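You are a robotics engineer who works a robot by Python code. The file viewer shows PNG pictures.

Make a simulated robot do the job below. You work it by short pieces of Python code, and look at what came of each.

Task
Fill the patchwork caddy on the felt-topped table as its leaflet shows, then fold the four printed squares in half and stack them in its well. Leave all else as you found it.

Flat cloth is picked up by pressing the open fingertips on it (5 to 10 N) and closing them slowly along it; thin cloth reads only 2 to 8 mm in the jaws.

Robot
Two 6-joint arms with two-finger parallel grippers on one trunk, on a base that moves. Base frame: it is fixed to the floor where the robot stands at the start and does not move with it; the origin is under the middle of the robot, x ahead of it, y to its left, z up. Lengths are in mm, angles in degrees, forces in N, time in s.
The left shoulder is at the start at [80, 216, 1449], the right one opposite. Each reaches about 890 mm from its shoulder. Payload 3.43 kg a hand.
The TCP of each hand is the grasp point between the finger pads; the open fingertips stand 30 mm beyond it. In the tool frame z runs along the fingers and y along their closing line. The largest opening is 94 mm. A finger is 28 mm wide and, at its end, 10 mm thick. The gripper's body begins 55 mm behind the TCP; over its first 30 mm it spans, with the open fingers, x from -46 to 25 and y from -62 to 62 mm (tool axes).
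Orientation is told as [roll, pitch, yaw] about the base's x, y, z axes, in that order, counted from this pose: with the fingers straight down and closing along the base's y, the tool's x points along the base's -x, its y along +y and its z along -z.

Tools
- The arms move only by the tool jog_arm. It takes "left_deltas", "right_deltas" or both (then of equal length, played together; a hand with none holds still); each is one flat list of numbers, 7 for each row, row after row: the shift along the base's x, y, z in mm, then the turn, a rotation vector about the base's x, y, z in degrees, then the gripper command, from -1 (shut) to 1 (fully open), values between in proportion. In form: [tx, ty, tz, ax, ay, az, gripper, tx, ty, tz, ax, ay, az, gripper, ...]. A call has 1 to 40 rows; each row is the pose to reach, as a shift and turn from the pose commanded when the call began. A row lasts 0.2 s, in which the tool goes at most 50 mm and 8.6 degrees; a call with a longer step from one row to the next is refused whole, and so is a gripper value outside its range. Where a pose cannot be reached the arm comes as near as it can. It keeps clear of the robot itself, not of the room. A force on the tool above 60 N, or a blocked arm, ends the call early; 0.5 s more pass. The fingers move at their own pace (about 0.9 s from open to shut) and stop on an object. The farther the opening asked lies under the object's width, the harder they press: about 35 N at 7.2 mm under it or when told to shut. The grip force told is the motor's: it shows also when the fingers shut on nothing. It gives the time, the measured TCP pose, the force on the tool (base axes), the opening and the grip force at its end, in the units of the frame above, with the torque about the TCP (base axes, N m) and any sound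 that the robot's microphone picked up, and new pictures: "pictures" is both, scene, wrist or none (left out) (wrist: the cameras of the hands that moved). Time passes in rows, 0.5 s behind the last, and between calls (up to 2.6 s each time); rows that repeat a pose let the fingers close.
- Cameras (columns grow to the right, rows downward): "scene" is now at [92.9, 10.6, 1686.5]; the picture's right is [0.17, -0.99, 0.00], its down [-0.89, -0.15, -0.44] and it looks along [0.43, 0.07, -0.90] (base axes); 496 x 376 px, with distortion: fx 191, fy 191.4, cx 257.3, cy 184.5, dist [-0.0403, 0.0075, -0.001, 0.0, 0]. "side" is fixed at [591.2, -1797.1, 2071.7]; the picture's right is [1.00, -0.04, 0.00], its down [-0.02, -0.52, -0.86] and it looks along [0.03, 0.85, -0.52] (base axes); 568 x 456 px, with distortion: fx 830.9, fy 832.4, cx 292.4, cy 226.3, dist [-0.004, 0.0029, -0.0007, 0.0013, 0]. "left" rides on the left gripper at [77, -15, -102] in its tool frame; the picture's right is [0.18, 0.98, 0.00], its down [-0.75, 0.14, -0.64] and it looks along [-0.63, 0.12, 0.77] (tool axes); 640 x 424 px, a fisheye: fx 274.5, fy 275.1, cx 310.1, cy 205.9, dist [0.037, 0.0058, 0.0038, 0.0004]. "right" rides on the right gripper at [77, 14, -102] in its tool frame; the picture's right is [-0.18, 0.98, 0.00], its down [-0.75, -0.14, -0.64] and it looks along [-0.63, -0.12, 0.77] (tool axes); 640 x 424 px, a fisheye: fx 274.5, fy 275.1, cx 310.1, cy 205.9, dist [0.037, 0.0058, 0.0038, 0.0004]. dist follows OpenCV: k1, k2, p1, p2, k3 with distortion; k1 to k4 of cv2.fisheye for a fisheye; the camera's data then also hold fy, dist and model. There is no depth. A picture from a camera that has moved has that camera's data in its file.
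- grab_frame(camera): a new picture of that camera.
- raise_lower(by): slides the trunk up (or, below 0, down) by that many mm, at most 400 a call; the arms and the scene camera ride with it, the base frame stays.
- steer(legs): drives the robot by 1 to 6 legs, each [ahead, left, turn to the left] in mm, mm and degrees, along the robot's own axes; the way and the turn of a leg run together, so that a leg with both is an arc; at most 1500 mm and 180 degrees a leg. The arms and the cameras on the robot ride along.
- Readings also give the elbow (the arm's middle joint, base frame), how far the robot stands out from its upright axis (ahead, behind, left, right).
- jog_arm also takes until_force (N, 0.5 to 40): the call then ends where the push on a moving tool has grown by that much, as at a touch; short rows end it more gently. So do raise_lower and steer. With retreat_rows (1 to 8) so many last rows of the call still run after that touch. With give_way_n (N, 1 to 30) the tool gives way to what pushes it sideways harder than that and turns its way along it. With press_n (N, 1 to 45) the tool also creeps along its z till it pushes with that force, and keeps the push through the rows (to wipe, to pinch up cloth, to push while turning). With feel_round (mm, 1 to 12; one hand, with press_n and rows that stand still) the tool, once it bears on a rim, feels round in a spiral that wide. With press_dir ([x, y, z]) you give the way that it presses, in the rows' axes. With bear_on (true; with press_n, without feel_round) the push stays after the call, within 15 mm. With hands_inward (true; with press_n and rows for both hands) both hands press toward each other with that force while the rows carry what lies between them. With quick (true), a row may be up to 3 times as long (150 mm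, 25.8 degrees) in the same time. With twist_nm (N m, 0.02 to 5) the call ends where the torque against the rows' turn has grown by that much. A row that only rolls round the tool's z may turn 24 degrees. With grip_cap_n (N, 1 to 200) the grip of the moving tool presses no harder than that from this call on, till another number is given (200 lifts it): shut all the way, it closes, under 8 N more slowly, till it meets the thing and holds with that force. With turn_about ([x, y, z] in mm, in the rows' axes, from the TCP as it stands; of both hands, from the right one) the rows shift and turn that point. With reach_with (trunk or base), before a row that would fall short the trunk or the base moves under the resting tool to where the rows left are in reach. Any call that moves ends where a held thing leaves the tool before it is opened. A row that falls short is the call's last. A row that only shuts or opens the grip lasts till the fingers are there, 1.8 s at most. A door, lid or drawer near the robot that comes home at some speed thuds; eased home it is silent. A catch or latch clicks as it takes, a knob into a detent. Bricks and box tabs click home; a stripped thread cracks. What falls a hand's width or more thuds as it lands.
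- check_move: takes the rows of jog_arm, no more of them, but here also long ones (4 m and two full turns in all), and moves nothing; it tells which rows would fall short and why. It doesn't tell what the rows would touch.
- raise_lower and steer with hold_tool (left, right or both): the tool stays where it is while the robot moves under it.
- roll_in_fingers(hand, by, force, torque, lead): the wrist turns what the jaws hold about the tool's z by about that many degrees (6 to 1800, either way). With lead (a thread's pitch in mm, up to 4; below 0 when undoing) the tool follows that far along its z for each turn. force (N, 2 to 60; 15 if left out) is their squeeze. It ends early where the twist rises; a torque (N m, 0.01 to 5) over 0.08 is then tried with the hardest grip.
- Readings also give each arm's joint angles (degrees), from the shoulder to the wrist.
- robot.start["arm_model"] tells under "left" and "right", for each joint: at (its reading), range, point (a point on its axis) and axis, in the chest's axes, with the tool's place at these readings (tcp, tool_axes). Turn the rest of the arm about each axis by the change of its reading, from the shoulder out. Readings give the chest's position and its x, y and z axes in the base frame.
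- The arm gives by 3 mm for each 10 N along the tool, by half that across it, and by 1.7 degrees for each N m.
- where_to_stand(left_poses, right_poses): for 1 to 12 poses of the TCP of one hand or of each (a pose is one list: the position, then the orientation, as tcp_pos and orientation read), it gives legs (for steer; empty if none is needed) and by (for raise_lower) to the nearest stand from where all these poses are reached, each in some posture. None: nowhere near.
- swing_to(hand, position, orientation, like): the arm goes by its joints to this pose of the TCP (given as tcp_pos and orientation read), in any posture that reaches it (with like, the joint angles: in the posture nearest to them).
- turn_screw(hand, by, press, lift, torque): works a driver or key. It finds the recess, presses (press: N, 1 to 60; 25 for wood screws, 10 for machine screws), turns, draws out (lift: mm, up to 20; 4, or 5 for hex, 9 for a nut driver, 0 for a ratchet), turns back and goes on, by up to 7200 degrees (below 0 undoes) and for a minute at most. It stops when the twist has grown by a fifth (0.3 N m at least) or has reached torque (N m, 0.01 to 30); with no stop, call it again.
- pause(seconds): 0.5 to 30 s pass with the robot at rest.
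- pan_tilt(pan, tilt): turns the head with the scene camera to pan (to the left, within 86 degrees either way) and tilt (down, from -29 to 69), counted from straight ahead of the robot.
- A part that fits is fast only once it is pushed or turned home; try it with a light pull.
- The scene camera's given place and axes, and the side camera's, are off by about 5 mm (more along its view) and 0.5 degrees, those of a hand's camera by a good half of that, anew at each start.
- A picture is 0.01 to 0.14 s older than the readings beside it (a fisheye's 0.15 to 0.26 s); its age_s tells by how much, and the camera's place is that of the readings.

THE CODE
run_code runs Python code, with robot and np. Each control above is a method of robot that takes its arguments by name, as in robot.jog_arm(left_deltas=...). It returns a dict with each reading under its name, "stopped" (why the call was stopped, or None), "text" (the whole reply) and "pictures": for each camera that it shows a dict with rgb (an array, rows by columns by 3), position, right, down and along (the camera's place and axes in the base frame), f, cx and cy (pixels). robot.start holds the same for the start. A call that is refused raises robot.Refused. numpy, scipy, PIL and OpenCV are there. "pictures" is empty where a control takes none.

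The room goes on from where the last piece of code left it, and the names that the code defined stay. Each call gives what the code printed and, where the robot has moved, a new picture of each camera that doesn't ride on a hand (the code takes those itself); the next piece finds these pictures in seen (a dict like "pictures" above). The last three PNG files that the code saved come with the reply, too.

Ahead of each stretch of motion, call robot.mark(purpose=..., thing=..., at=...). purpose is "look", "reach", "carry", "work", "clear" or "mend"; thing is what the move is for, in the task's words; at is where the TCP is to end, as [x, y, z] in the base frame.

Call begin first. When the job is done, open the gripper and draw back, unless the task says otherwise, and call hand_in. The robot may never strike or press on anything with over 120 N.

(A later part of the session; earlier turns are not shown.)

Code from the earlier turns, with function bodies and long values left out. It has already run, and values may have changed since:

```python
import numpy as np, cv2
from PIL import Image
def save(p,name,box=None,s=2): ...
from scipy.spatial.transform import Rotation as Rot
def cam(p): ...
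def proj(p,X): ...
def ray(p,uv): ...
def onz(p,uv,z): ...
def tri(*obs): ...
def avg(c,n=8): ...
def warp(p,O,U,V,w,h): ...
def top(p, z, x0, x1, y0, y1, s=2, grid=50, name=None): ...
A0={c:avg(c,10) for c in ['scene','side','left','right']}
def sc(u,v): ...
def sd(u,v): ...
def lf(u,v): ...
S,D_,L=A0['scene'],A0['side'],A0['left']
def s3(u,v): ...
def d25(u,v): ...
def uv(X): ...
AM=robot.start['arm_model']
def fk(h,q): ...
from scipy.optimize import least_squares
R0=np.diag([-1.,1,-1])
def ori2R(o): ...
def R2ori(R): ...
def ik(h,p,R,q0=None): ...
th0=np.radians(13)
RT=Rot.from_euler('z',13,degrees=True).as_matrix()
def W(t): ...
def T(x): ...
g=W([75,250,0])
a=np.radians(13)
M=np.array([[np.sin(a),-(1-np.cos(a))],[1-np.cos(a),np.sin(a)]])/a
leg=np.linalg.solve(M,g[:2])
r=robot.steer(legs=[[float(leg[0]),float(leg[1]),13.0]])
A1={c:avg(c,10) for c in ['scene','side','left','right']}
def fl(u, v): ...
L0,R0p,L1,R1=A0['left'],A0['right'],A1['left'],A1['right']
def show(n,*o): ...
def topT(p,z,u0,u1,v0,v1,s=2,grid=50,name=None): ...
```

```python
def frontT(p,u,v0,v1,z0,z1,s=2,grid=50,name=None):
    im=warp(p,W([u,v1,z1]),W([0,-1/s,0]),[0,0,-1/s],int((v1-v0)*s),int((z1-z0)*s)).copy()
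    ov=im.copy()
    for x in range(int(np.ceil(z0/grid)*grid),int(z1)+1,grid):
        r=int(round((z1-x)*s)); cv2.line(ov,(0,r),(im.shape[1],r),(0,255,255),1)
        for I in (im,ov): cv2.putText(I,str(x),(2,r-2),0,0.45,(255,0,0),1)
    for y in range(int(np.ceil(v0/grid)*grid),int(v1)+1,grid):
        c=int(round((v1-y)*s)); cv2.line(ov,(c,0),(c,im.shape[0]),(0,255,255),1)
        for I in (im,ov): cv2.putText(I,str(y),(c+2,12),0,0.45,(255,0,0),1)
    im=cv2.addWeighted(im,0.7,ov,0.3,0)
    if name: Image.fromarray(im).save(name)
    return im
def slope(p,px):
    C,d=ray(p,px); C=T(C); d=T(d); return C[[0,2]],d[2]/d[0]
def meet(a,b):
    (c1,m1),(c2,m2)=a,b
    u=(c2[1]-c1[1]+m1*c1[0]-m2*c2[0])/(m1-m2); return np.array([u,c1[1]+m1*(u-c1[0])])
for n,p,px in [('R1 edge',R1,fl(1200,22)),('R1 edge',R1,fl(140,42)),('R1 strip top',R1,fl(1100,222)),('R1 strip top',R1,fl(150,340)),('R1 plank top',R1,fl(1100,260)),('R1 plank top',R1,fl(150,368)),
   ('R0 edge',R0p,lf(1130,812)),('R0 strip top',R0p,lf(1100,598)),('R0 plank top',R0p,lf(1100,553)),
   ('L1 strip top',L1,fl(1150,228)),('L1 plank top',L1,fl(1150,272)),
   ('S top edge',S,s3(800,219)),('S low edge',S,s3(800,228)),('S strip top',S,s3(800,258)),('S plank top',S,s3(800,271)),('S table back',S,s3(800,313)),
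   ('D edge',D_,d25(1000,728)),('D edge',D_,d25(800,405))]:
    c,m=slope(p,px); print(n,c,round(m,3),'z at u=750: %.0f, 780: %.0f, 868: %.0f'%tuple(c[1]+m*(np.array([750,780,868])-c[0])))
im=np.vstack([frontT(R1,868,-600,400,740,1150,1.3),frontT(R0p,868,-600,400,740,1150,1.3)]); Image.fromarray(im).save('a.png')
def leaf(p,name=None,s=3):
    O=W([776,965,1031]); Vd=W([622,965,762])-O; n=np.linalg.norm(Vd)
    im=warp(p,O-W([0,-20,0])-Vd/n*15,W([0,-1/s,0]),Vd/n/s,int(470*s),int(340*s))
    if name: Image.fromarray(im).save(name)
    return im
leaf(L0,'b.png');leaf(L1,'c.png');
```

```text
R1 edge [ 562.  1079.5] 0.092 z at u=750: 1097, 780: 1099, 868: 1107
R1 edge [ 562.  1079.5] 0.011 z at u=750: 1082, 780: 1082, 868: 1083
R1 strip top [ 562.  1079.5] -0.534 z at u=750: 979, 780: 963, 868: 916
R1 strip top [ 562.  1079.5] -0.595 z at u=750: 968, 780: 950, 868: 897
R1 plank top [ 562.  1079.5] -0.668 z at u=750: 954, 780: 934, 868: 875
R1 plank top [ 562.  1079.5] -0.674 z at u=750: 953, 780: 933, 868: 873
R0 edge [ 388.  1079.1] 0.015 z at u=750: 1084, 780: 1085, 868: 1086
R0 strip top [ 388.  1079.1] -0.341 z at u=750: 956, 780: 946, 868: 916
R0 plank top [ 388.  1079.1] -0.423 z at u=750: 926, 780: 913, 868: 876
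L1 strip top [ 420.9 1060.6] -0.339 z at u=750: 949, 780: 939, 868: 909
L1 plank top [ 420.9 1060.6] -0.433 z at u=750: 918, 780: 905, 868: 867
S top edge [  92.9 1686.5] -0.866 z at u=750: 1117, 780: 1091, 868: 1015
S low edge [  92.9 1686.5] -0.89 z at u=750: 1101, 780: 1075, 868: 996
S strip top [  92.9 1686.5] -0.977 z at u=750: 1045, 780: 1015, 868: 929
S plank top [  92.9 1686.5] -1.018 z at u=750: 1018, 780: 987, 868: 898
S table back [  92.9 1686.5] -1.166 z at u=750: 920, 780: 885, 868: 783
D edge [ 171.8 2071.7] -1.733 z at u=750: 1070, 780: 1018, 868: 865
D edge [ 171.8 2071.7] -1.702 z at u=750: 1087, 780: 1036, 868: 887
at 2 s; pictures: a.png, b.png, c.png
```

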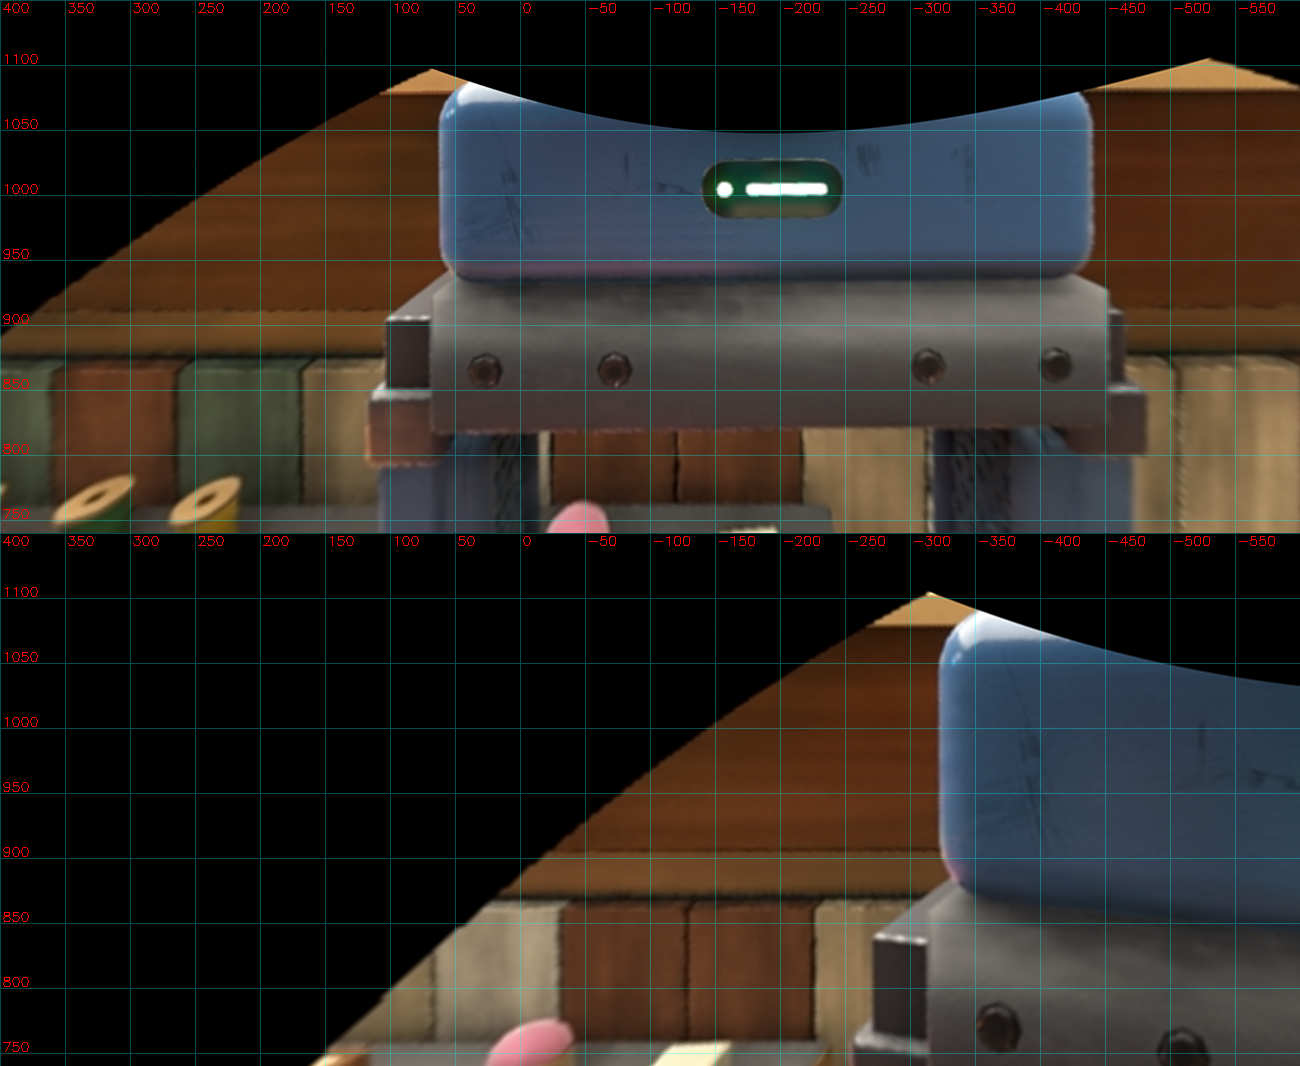

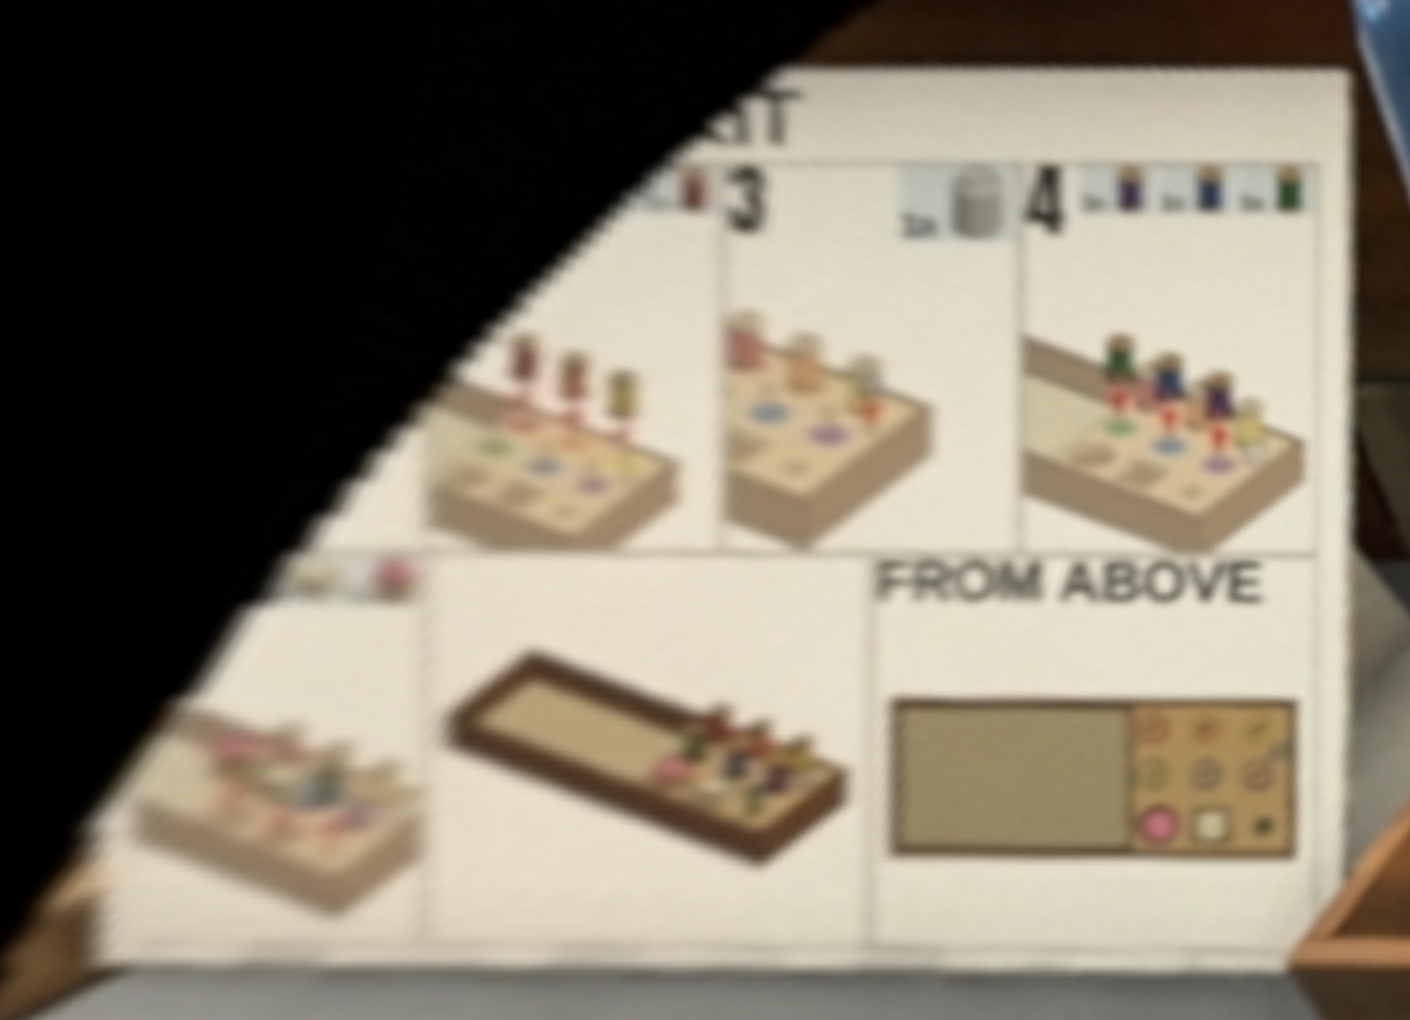

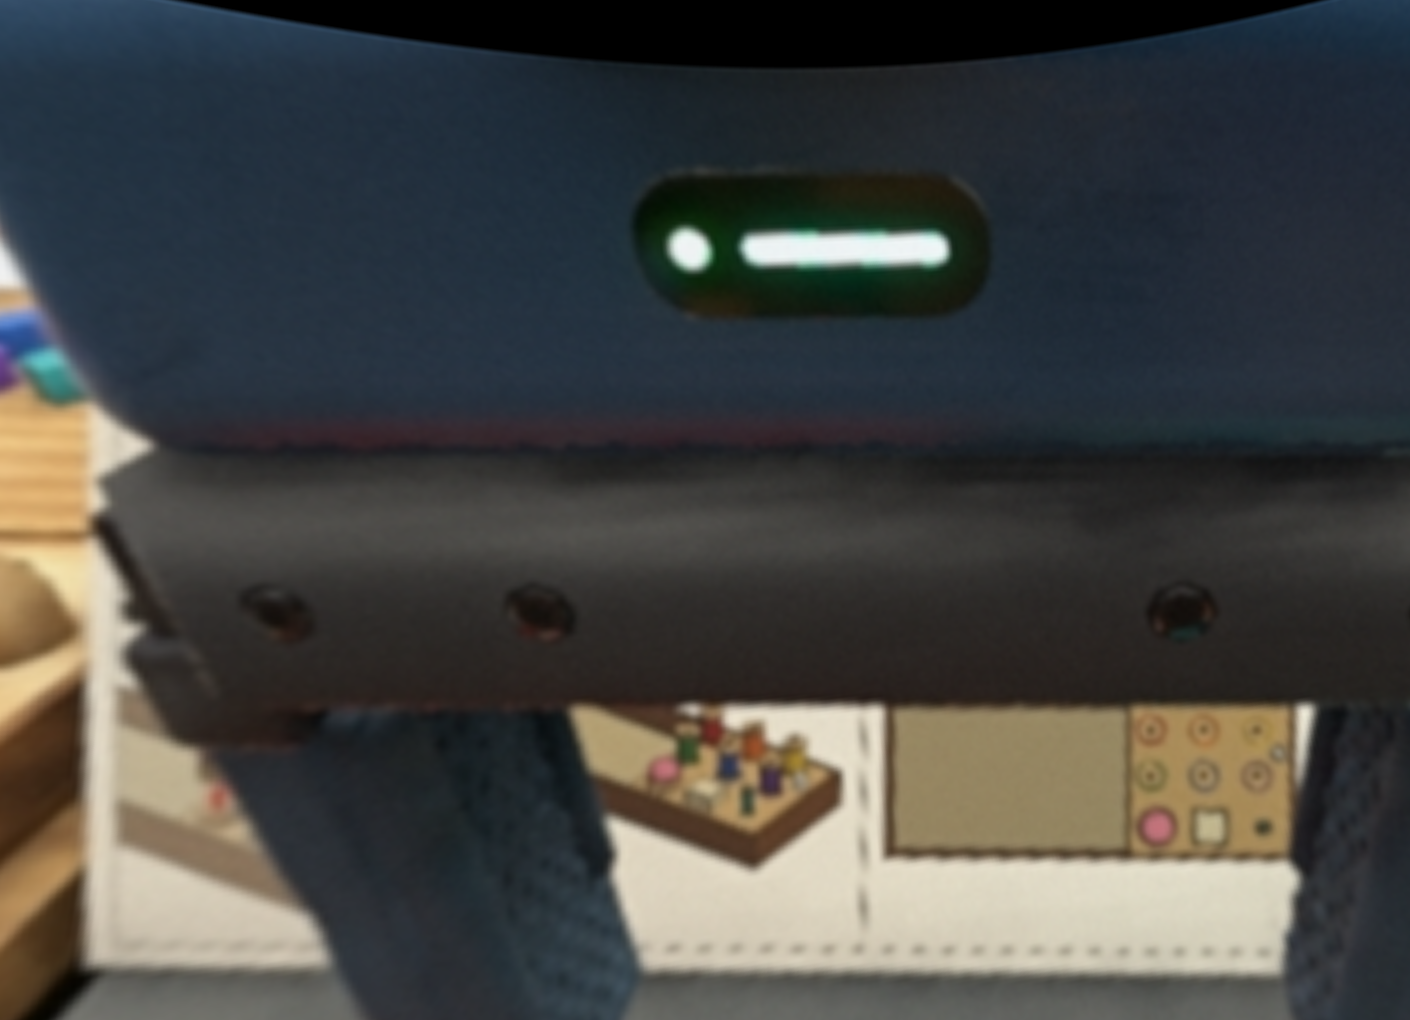

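```python
ST={}
def upd(r):
    for k,v in r.items():
        if k not in('pictures','text'): ST[k]=v
    return r
upd(r)
def RTool(tilt,yaw=0,roll=0):
    # in table frame: fingers lean forward by tilt at azimuth yaw
    return Rot.from_euler('z',yaw,degrees=True).as_matrix()@Rot.from_euler('y',-tilt,degrees=True).as_matrix()@Rot.from_euler('x',roll,degrees=True).as_matrix()@R0
def ikT(h,p,R,zc=None,q0=None,base=None):
    C=np.array(ST['chest position'],float); A=np.array(ST['chest axes'],float).T
    if base is not None: C[:2]=W([base[0],base[1],0])[:2]
    if zc: C[2]=zc
    q,e,pts=ik(h,A.T@(W(p)-C),A.T@RT@R,q0 if q0 is not None else ST[h+'_joint angles'])
    return q,e,np.array([T(A@x+C) for x in pts])
tests=[('right','yellow pick',(823,195,803),20,0),('right','yellow lift',(810,195,860),32,0),('right','yellow peg',(746,62,900),20,0),('right','orange',(712,-165,803),20,0),
('right','thimble',(318,75,795),20,0),('right','thimble',(318,75,795),10,0),('right','thimble',(318,75,795),20,50),('right','thimble',(318,75,795),20,-50),('right','thimble peg',(722,28,850),20,50),('right','wax',(795,-165,797),25,0),('right','pin',(800,-55,797),25,0),
('right','pockets',(630,60,850),25,0),('right','pockets',(630,190,850),25,0),
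('left','blue',(812,440,803),25,0),('left','green',(823,271,803),20,0),('left','red peg',(746,191,853),25,0),('left','purple peg',(690,62,853),25,-20),('left','purple peg',(690,62,900),25,-20),('left','hover',(700,355,900),25,0),('left','thimble',(318,75,795),20,-50)]
for zc in (1200,1250,1300):
    print(zc)
    for h,n,p,t,y in tests:
        q,e,pts=ikT(h,p,RTool(t,y),zc); print(' ',h,n,t,y,q,round(e,1),'elb',pts[3].round(),'wr',pts[5].round())
```

```text
1200
  right yellow pick 20 0 [-14.5  49.    0.   48.7  -5.  -78.3  14.9] 0.0 elb [444. 114. 990.] wr [753. 195. 996.]
  right yellow lift 32 0 [-15.8  39.8   0.   72.9  -8.4 -81.8  14.9] 0.0 elb [406. 110. 946.] wr [ 701.  195. 1034.]
  right yellow peg 20 0 [  -2.4   36.4    0.    90.7   -0.9 -107.1    2.2] 0.0 elb [401.  49. 931.] wr [ 676.   62. 1093.]
  right orange 20 0 [ 22.9  31.1   0.   81.1   7.7 -93.7 -20.9] 0.0 elb [358. -46. 910.] wr [ 642. -165.  996.]
  right thimble 20 0 [-22.7 -38.8   0.  147.   -8.2 -90.2  21.7] 32.8 elb [-27. -39. 895.] wr [262.  83. 959.]
  right thimble 10 0 [ -16.1  -30.3    0.   147.    -3.  -108.4   15.2] 24.3 elb [ 11.  -4. 869.] wr [299.  80. 978.]
  right thimble 20 50 [   9.9  -34.4    0.   147.    18.5 -102.6  -54.3] 23.1 elb [-16.  68. 881.] wr [287.  16. 968.]
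  right thimble 20 -50 [ -37.5  -29.6    0.   147.   -22.4 -115.    77.8] 8.3 elb [ 40. -52. 867.] wr [276. 131. 980.]
  right thimble peg 20 50 [   7.2   33.4    0.    86.1   17.6 -107.5  -49.9] 0.0 elb [385.  10. 918.] wr [ 677.  -26. 1043.]
  right wax 25 0 [ 20.4  42.1   0.   59.3   8.6 -77.9 -20.2] 0.0 elb [409. -55. 956.] wr [ 708. -165.  983.]
  right pin 25 0 [  9.7  37.4   0.   67.9   4.1 -80.6  -9.3] 0.0 elb [402.  -3. 935.] wr [713. -55. 983.]
  right pockets 25 0 [  -3.    13.9    0.   116.7   -1.3 -105.6    2.6] 0.0 elb [279.  45. 857.] wr [ 543.   60. 1036.]
  right pockets 25 0 [ -21.1   17.7    0.   111.1   -9.1 -105.    17.2] 0.0 elb [291.  91. 866.] wr [ 543.  190. 1036.]
  left blue 25 0 [ -3.2  38.8   0.   66.5  -1.3 -80.3   2.9] 0.0 elb [410. 456. 941.] wr [725. 440. 989.]
  left green 20 0 [-18.6  53.    0.   40.9  -6.5 -74.9  19. ] 0.0 elb [ 450.  372. 1011.] wr [753. 271. 996.]
  left red peg 25 0 [-29.1  41.7   0.   70.3 -11.8 -89.8  26.6] 0.0 elb [389. 340. 954.] wr [ 659.  191. 1039.]
  left purple peg 25 -20 [-40.   44.3   0.   65.3  -8.3 -86.   18.6] 0.0 elb [369. 291. 967.] wr [ 609.   92. 1039.]
  left purple peg 25 -20 [-40.   46.9   0.   69.2  -8.3 -92.4  17.7] 0.0 elb [377. 284. 979.] wr [ 609.   92. 1086.]
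  left hover 25 0 [ -14.3   29.6    0.   101.9   -6.2 -107.1   10.9] 0.0 elb [359. 418. 903.] wr [ 613.  355. 1086.]
  left thimble 20 -50 [ -71.     6.1    0.   117.2   -7.2 -104.5   17.8] 0.0 elb [179. 398. 844.] wr [273. 129. 988.]
1250
  right yellow pick 20 0 [-14.5  50.    0.   37.6  -5.3 -68.3  15.8] 0.0 elb [ 448.  115. 1046.] wr [753. 195. 996.]
  right yellow lift 32 0 [-15.8  37.8   0.   67.4  -8.7 -74.3  16.1] 0.0 elb [398. 108. 987.] wr [ 701.  195. 1034.]
  right yellow peg 20 0 [  -2.4   32.8    0.    87.3   -0.8 -100.1    2.3] 0.0 elb [383.  49. 966.] wr [ 676.   62. 1093.]
  right orange 20 0 [ 22.9  29.4   0.   74.9   7.7 -85.8 -22. ] 0.0 elb [350. -43. 953.] wr [ 642. -165.  996.]
  right thimble 20 0 [-21.5 -42.9   0.  144.6  -7.3 -83.1  21.4] 0.0 elb [-48. -43. 960.] wr [248.  75. 988.]
  right thimble 10 0 [-15.9 -35.8   0.  143.7  -2.7 -98.2  15.5] 0.0 elb [-19. -12. 935.] wr [282.  75. 997.]
  right thimble 20 50 [  8.5 -38.8   0.  143.2  17.  -93.4 -55.6] 0.0 elb [-41.  67. 945.] wr [273.  21. 988.]
  right thimble 20 -50 [ -37.5  -32.9    0.   140.7  -20.8 -105.9   81.6] 0.0 elb [ 25. -63. 926.] wr [273. 129. 988.]
  right thimble peg 20 50 [   7.2   30.7    0.    81.3   17.  -100.4  -52.2] 0.0 elb [371.  12. 958.] wr [ 677.  -26. 1043.]
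  right wax 25 0 [ 20.4  42.    0.   50.5   9.1 -69.1 -21.7] 0.0 elb [ 409.  -55. 1006.] wr [ 708. -165.  983.]
  right pin 25 0 [  9.7  36.6   0.   60.3   4.3 -72.2  -9.9] 0.0 elb [398.  -2. 981.] wr [713. -55. 983.]
  right pockets 25 0 [ -3.    9.9   0.  111.9  -1.3 -96.9   2.8] 0.0 elb [255.  44. 900.] wr [ 543.   60. 1036.]
  right pockets 25 0 [-21.1  14.    0.  106.4  -8.9 -96.8  18.5] 0.0 elb [271.  83. 908.] wr [ 543.  190. 1036.]
  left blue 25 0 [ -3.2  38.    0.   58.9  -1.4 -72.    3.1] 0.0 elb [406. 457. 987.] wr [725. 440. 989.]
  left green 20 0 [-18.6  56.6   0.   24.5  -7.1 -62.2  20.6] 0.0 elb [ 461.  368. 1081.] wr [753. 271. 996.]
  left red peg 25 0 [-29.1  39.8   0.   64.7 -11.9 -82.4  28.1] 0.0 elb [382. 344. 995.] wr [ 659.  191. 1039.]
  left purple peg 25 -20 [-40.   42.7   0.   59.3  -8.4 -78.5  19.7] 0.0 elb [ 364.  295. 1009.] wr [ 609.   92. 1039.]
  left purple peg 25 -20 [-40.   44.2   0.   65.   -8.3 -85.6  18.7] 0.0 elb [ 369.  291. 1016.] wr [ 609.   92. 1086.]
  left hover 25 0 [-14.3  25.5   0.   98.5  -6.  -99.6  11.7] 0.0 elb [338. 424. 939.] wr [ 613.  355. 1086.]
  left thimble 20 -50 [-71.    3.1   0.  111.3  -7.  -95.6  18.9] 0.0 elb [173. 416. 890.] wr [273. 129. 988.]
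1300
  right yellow pick 20 0 [-14.5  57.8   0.   12.5  -6.3 -50.8  17.8] 3.9 elb [ 472.  121. 1139.] wr [749. 194. 997.]
  right yellow lift 32 0 [-15.8  37.1   0.   59.7  -9.1 -66.   17.5] 0.0 elb [ 394.  107. 1033.] wr [ 701.  195. 1034.]
  right yellow peg 20 0 [ -2.4  30.    0.   82.6  -0.8 -92.6   2.4] 0.0 elb [ 369.   48. 1005.] wr [ 676.   62. 1093.]
  right orange 20 0 [ 22.9  28.9   0.   66.8   7.8 -77.3 -23.2] 0.0 elb [ 347.  -42. 1001.] wr [ 642. -165.  996.]
  right thimble 20 0 [-21.5 -42.9   0.  135.6  -7.5 -74.1  22.6] 0.0 elb [ -48.  -43. 1010.] wr [248.  75. 988.]
  right thimble 10 0 [-15.9 -36.9   0.  135.1  -2.7 -88.6  16. ] 0.0 elb [-25. -14. 988.] wr [282.  75. 997.]
  right thimble 20 50 [  8.5 -39.3   0.  134.4  17.1 -84.5 -58.3] 0.0 elb [-43.  67. 997.] wr [273.  21. 988.]
  right thimble 20 -50 [-37.5 -33.9   0.  132.2 -20.1 -96.9  85. ] 0.0 elb [ 20. -67. 979.] wr [273. 129. 988.]
  right thimble peg 20 50 [  7.2  29.    0.   75.1  16.8 -92.7 -54.5] 0.0 elb [ 362.   13. 1001.] wr [ 677.  -26. 1043.]
  right wax 25 0 [ 20.4  44.6   0.   36.5  10.  -57.9 -23.8] 0.0 elb [ 419.  -59. 1069.] wr [ 708. -165.  983.]
  right pin 25 0 [  9.7  37.5   0.   49.7   4.6 -62.5 -10.7] 0.0 elb [ 402.   -3. 1036.] wr [713. -55. 983.]
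  right pockets 25 0 [ -3.    7.1   0.  106.   -1.3 -88.1   3. ] 0.0 elb [237.  43. 945.] wr [ 543.   60. 1036.]
  right pockets 25 0 [-21.1  11.4   0.  100.5  -8.8 -88.3  19.8] 0.0 elb [256.  77. 952.] wr [ 543.  190. 1036.]
  left blue 25 0 [ -3.2  39.    0.   48.2  -1.5 -62.2   3.3] 0.0 elb [ 410.  456. 1041.] wr [725. 440. 989.]
  left green 20 0 [-18.5  58.2   0.   12.5  -7.9 -50.6  22.1] 14.8 elb [ 465.  367. 1140.] wr [ 738.  276. 1000.]
  left red peg 25 0 [-29.1  39.1   0.   56.9 -12.3 -74.2  29.9] 0.0 elb [ 379.  345. 1042.] wr [ 659.  191. 1039.]
  left purple peg 25 -20 [-40.   42.5   0.   50.7  -8.8 -69.8  21.1] 0.0 elb [ 363.  296. 1058.] wr [ 609.   92. 1039.]
  left purple peg 25 -20 [-40.   42.6   0.   58.9  -8.5 -78.   19.8] 0.0 elb [ 364.  295. 1058.] wr [ 609.   92. 1086.]
  left hover 25 0 [-14.2  22.4   0.   93.8  -5.9 -91.8  12.5] 0.0 elb [321. 428. 979.] wr [ 613.  355. 1086.]
  left thimble 20 -50 [-71.    1.3   0.  104.2  -7.  -86.7  20. ] 0.0 elb [169. 427. 938.] wr [273. 129. 988.]
at 2 s; pictures: none, as the robot has not moved
```

```python
from scipy.spatial.transform import Slerp
from scipy.interpolate import PchipInterpolator
CMD={}; GAP={'left':94.,'right':94.}
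def meas(h): return T(ST[h+'_tcp_pos']), RT.T@ori2R(ST[h+'_orientation'])
def sync(h=None):
    for k in ([h] if h else ['left','right']): CMD[k]=meas(k)
sync()
def path(h,wps,n=None,vmax=38,wmax=7,start=None):
    """wps: list of (p,R,gap); smooth path through them; returns list of (p,R,gap)"""
    p0,Rr=start if start else CMD[h]; ps=[np.array(p0,float)]; Rs=[Rr]; gs=[GAP[h]]
    for p,R,g in wps:
        ps.append(np.array(p,float) if p is not None else ps[-1]); Rs.append(R if R is not None else Rs[-1]); gs.append(g if g is not None else gs[-1])
    rv=np.array([Rot.from_matrix(R@Rs[0].T).as_rotvec() for R in Rs]); ps=np.array(ps)
    d=[max(np.linalg.norm(ps[i+1]-ps[i])/vmax,np.degrees(np.linalg.norm(rv[i+1]-rv[i]))/wmax,0.3) for i in range(len(ps)-1)]
    t=np.r_[0,np.cumsum(d)]
    f=PchipInterpolator(t,np.c_[ps,rv]) if len(t)>2 else (lambda s: np.c_[ps,rv][0]+(np.c_[ps,rv][1]-np.c_[ps,rv][0])*s/t[-1])
    N=n or int(np.ceil(t[-1]*1.15))+1
    while True:
        x=np.arange(1,N+1)/N; w=np.minimum(1,np.minimum(np.arange(1,N+1),np.arange(N,0,-1))*0.5); s=np.cumsum(w)/w.sum()*t[-1]
        Y=np.array([f(a) for a in s]); Y0=np.vstack([np.r_[ps[0],0,0,0],Y]); dd=np.diff(Y0,axis=0)
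        if n or (np.linalg.norm(dd[:,:3],axis=1).max()<min(49,vmax*1.25) and np.degrees(np.linalg.norm(dd[:,3:],axis=1)).max()<8.4): break
        N+=1
    return [(y[:3],Rot.from_rotvec(y[3:]).as_matrix()@Rs[0],float(np.interp(a,t,gs))) for y,a in zip(Y,s)]
def rows(h,pl):
    p0,Rr=CMD[h]; out=[]
    for p,R,g in pl:
        out+=list(W(p-p0))+list(np.degrees(RT@Rot.from_matrix(R@Rr.T).as_rotvec()))+[float(np.clip(g/47-1,-1,1))]
    return [float(x) for x in out]
def plan(left=None,right=None,**k):
    w={h:x for h,x in (('left',left),('right',right)) if x}
    pl={h:path(h,x,**k) for h,x in w.items()}
    N=max(len(x) for x in pl.values())
    k2=dict(k); k2['n']=N
    return {h:(x if len(x)==N else path(h,w[h],**k2)) for h,x in pl.items()}
def rep(r,hs=('left','right')):
    print('t',r['clock'],'stopped',r['stopped'])
    for h in hs:
        p,R=meas(h); c=CMD[h]
        print(' ',h,'T',p,'err',p-c[0],np.degrees(Rot.from_matrix(R@c[1].T).as_rotvec()),'F',T(r[h+'_force']),'gap',r[h+'_finger_gap'],'gf',r[h+'_finger_force'])
    ex=[l for l in r['text'].split('\n') if not l.startswith(('clock','left_','right_','trunk travel','robot x','stands out','chest','head pan'))]
    if ex: print('  ',ex)
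def run(pl,**kw):
    r=upd(robot.jog_arm(**{h+'_deltas':rows(h,x) for h,x in pl.items()},**kw))
    for h,x in pl.items():
        GAP[h]=x[-1][2]
        if r['stopped'] or 'press_n' in kw or 'give_way_n' in kw: sync(h)
        else: CMD[h]=(x[-1][0].copy(),x[-1][1])
    rep(r,list(pl)); return r
def chk(pl):
    r=robot.check_move(**{h+'_deltas':rows(h,x) for h,x in pl.items()}); print(r['text'][:600])
def mark(purpose,thing,p): robot.mark(purpose=purpose,thing=thing,at=[float(round(x,1)) for x in W(p)])
# --- clearance model
def boxpts(x0,x1,y0,y1,z0,z1,st=6):
    g=np.stack(np.meshgrid(*[np.linspace(a,b,max(2,int(np.ceil((b-a)/st))+1)) for a,b in((x0,x1),(y0,y1),(z0,z1))],indexing='ij'),-1)
    m=np.zeros(g.shape[:3],bool); m[[0,-1]]=1; m[:,[0,-1]]=1; m[:,:,[0,-1]]=1
    return g[m]
def handpts(h,gap):
    g=gap/2; P={}
    P['finger']=np.vstack([boxpts(-14,14,*sorted((s*g,s*(g+10))),5,30,4) for s in(1,-1)]+[boxpts(-14,14,*sorted((s*g,s*(g+17))),-55,5,5) for s in(1,-1)])
    P['body']=np.vstack([boxpts(-25,25,-62,62,-122,-55),boxpts(-46,-25,-30,30,-122,-70)])
    return P
def sph(h): 
    s=1 if h=='right' else -1
    return [('cam',np.array([85,15.5*s,-112.]),20),('camarm',np.array([55,10*s,-125.]),12),('flange',np.array([0,0,-135.]),38),('wrist',np.array([0,0,-170.]),32),('ball',np.array([0,0,-205.]),40)]
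def sdbox(X,lo,hi):
    q=np.maximum(np.array(lo)-X,X-np.array(hi)); return np.linalg.norm(np.maximum(q,0),axis=1)+np.minimum(q.max(1),0)
def sdcyl(X,c,r,z0,z1):
    q=np.c_[np.hypot(X[:,0]-c[0],X[:,1]-c[1])-r,np.maximum(z0-X[:,2],X[:,2]-z1)]; return np.linalg.norm(np.maximum(q,0),axis=1)+np.minimum(q.max(1),0)
BOX={'table':([273,-235,700],[866,965,760]),'deck':([592,18,760],[790,222,810]),'front':([592,18,760],[600,548,810]),'back':([782,18,760],[790,548,810]),'lwall':([592,540,760],[790,548,810]),
 'counter':([748,-980,1080],[1000,1000,1110]),'wall':([865,-900,0],[1000,1000,1080])}
CYL={}
for n,u_,v_ in [('Y',751,63),('O',751,127),('R',751,191),('P',695,63),('B',695,127),('G',695,191)]: CYL['peg'+n]=((u_,v_),3,810,846)
CYL['pegT']=((724,37),5,810,826)
for n,u_,v_ in [('yellow',828,195),('green',830,271),('red',823,352),('purple',821,398),('blue',817,450),('orange',717,-166)]: CYL[n]=((u_,v_),15,760,804)
CYL['needle']=((760,-90),7,760,808); CYL['pin']=((800,-57),21,760,802); CYL['wax']=((793,-167),27,760,785); CYL['thimble']=((318,72),9,760,782)
def sdleaf(X):
    n=np.array([-269,0,154.]); n/=np.linalg.norm(n); a=np.array([154,0,269.])/310
    Y=X-np.array([622,556,762]); return sdbox(np.c_[Y@a,Y[:,1],Y@n],[0,0,-100],[312,412,0])
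def clear(pl,skip=(),held=None,lim=12,sub=3):
    for h,x in pl.items():
        res={}; prev=(CMD[h][0],CMD[h][1],GAP[h])
        for i,(p,R,g) in enumerate(x):
            for a in np.arange(1,sub+1)/sub:
                pp=prev[0]+(p-prev[0])*a; RR=Rot.from_rotvec(Rot.from_matrix(R@prev[1].T).as_rotvec()*a).as_matrix()@prev[1]
                parts=[(k,v@RR.T+pp,0) for k,v in handpts(h,max(g,held[1] if held else 0)).items()]+[(k,(RR@c+pp)[None],rr) for k,c,rr in sph(h)]
                if held: parts.append(('held',held[0]@RR.T+pp,0))
                for k,X,rr in parts:
                    ds={n:sdbox(X,*b).min() for n,b in BOX.items() if n not in skip}
                    ds.update({n:sdcyl(X,*b).min() for n,b in CYL.items() if n not in skip}); ds['leaf']=sdleaf(X).min()
                    for n,d in ds.items():
                        if d-rr<res.get((k,n),(lim,))[0]: res[(k,n)]=(round(float(d-rr),1),i)
            prev=(p,R,g)
        print(h,len(x),'rows; near:',res)
PIC=[]
def snap(h,n=8,name=None,s=2):
    p=avg(h,n); p['cam']=h; p['tcp']=meas(h); p['gap']=ST[h+'_finger_gap']; PIC.append(p)
    if name: save(p['rgb'][::-1,::-1],name,None,s)
    print('pic',len(PIC)-1,h); return p
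for p,h in ((L0,'left'),(R0p,'right'),(L1,'left'),(R1,'right')): p['cam']=h; PIC.append(p)
pl=plan(left=[((690,385,915),RTool(28),46)],right=[((735,195,905),RTool(28),50)])
clear(pl,lim=30); chk(pl)
```

```text
left 12 rows; near: {}
right 12 rows; near: {}
every row is in reach
at 2 s; pictures: scene, side
```

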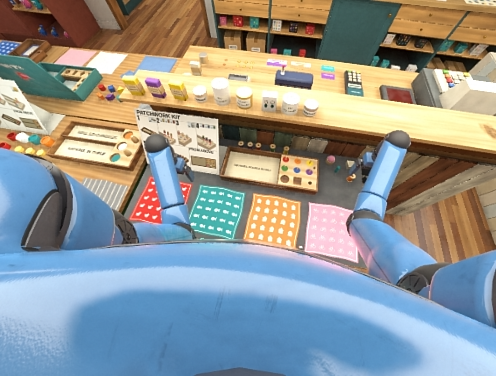

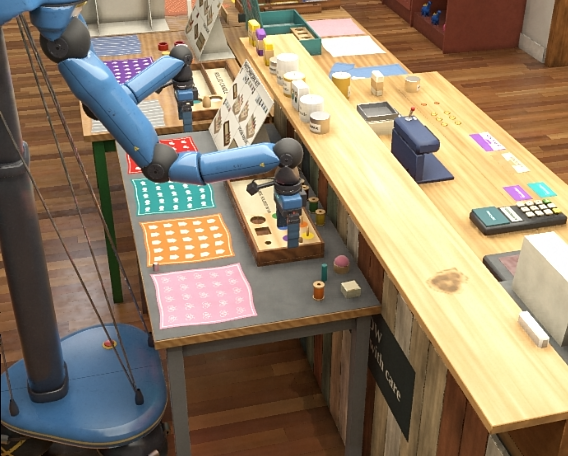

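```python
pl=plan(left=[((625,385,935),RTool(25),46)],right=[((630,150,935),RTool(25),50)])
clear(pl,lim=30)
mark('reach','yellow and red spools',(630,150,935))
run(pl)
r=upd(robot.raise_lower(by=-205,hold_tool='both')); rep(r); print(ST['chest position'],ST['left_elbow'],ST['right_elbow'])
pL=snap('left',10,'a.png'); pR=snap('right',10,'b.png')
```

```text
left 11 rows; near: {}
right 11 rows; near: {}
t 5.9 stopped None
  left T [625.2 384.1 935.5] err [ 0.2 -0.9  0.5] [0.3 0.1 0. ] F [-0.8  0.7  1.2] gap 45.0 gf 0.1
  right T [629.5 148.5 934.6] err [-0.5 -1.5 -0.4] [-0.1 -0.   0.1] F [-2.7 -0.3  0.7] gap 49.0 gf 0.1
   ["left joints allow a turn about the tool's z of: [180.0, -160.0]", "right joints allow a turn about the tool's z of: [150.0, -180.0]"]
t 9.5 stopped None
  left T [624.9 384.2 936.8] err [-0.1 -0.8  1.8] [0.3 0.1 0. ] F [-0.3  0.8  0.6] gap 45.0 gf 0.0
  right T [630.2 148.4 935.1] err [ 0.2 -1.6  0.1] [-0.1 -0.   0.1] F [-3.2  0.1  2.1] gap 49.0 gf 0.0
[16.6, 262.5, 1244.4] [197.0, 492.0, 913.0] [281.0, 148.0, 916.0]
pic 4 left
pic 5 right
at 9 s; pictures: scene, side, a.png, b.png
```

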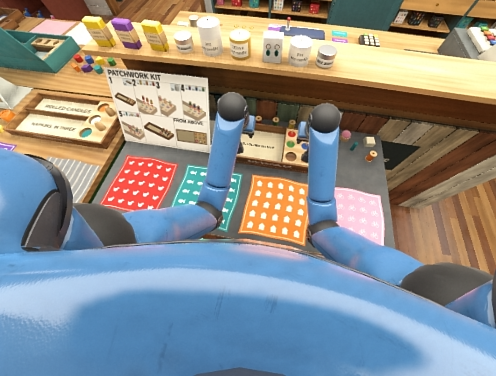

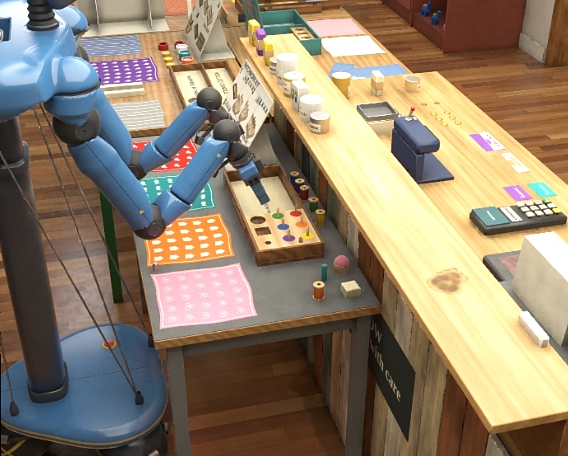

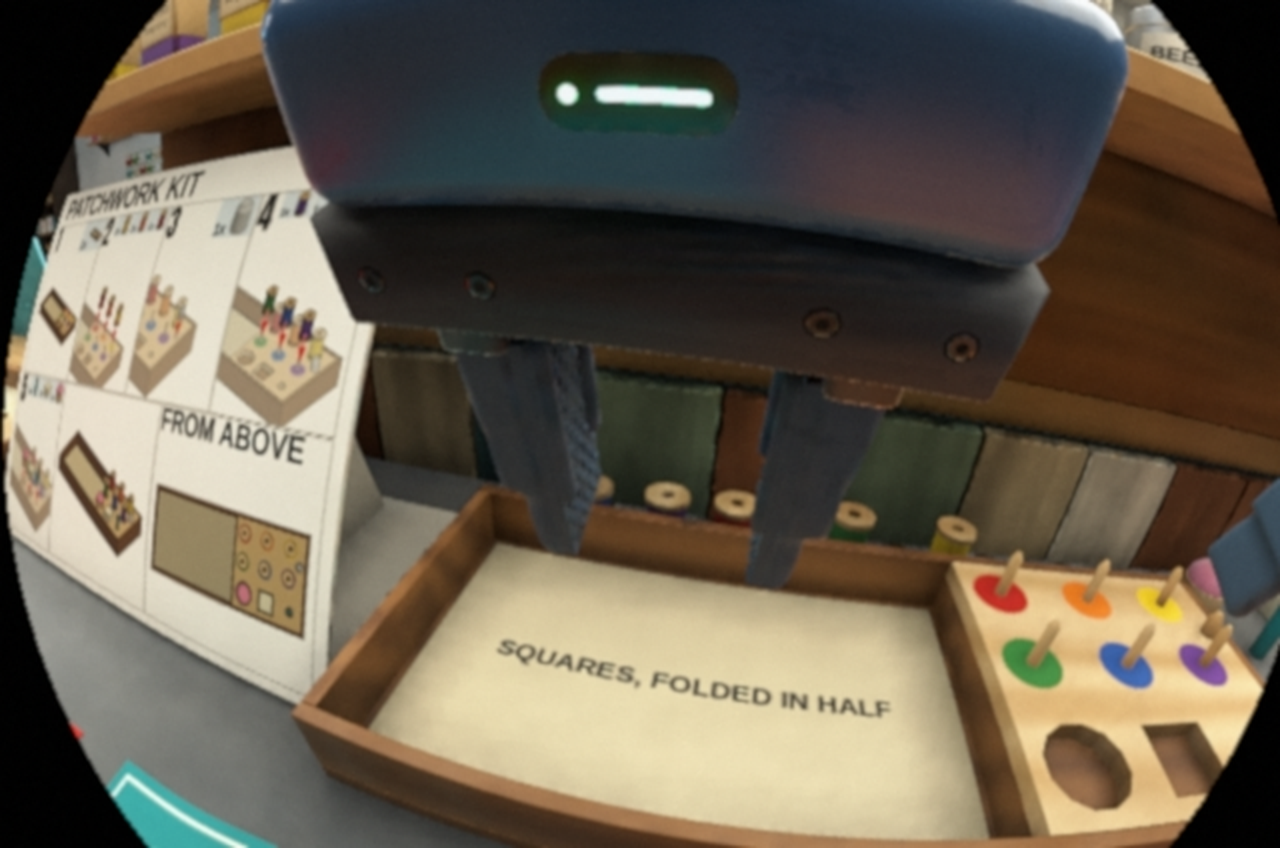

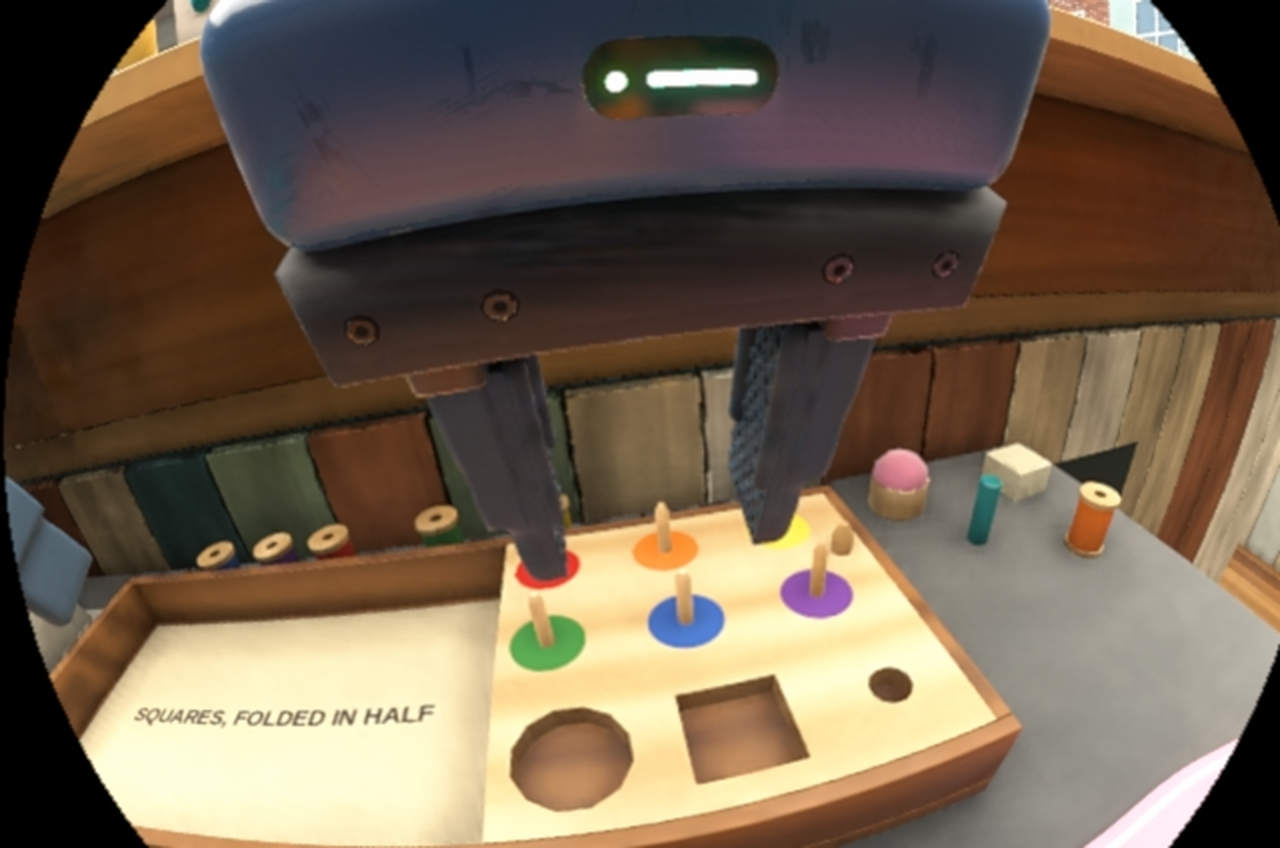

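```python
leaf(PIC[4],'a.png')
from scipy.ndimage import map_coordinates, gaussian_filter1d
DELTA={'left':np.zeros(6),'right':np.zeros(6)}
def cor(p,d=None,e=None):
    d=DELTA[p['cam']] if d is None else d
    if e is None: e=p.get('e',np.zeros(6))
    R,C,K,Dd=cam(p); d=d+e
    R2=Rot.from_rotvec(np.radians(d[3:])).as_matrix()@R
    q=dict(p); q['position']=C+R.T@d[:3]; q['right'],q['down'],q['along']=R2; return q
def samp(p,Xt):
    m=proj(p,np.asarray(Xt)@RT.T); im=p['rgb'].astype(float)
    return np.stack([map_coordinates(im[...,c],[m[...,1],m[...,0]],order=3,mode='nearest') for c in range(3)],-1)
def circ(p,c,z,r,w=3.5,a0=0,a1=360,fixr=False,it=3):
    c=np.array(c,float); an=np.radians(np.linspace(a0,a1,72,endpoint=False)); dirs=np.c_[np.cos(an),np.sin(an)]; r0=r
    for k in range(it):
        rr=r+np.linspace(-w,w,41)
        X=np.concatenate([c+dirs[:,None]*rr[None,:,None],np.full((72,41,1),z)],-1)
        I=samp(p,X); g=np.linalg.norm(gaussian_filter1d(I,1.5,axis=1,order=1),axis=2)
        j=g[:,2:-2].argmax(1)+2; pts=c+dirs*rr[j][:,None]; wt=g[np.arange(72),j]; wt=np.minimum(wt/np.median(wt),1)
        f=lambda x:(np.linalg.norm(pts-x[:2],axis=1)-(r0 if fixr else x[2]))*wt
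        s=least_squares(f,np.r_[c,r],loss='cauchy',f_scale=0.3); c=s.x[:2]; r=r0 if fixr else s.x[2]; w=max(w*0.7,1.5)
    return c,r,float(np.mean(np.abs(s.fun)<0.4))
ims=[topT(PIC[i],810,570,860,-20,300,2.2,50) for i in (3,4,5,2)]
Image.fromarray(np.vstack([np.hstack(ims[:2]),np.hstack(ims[2:])])).save('b.png')
```

```text
at 9 s; pictures: a.png, b.png
```

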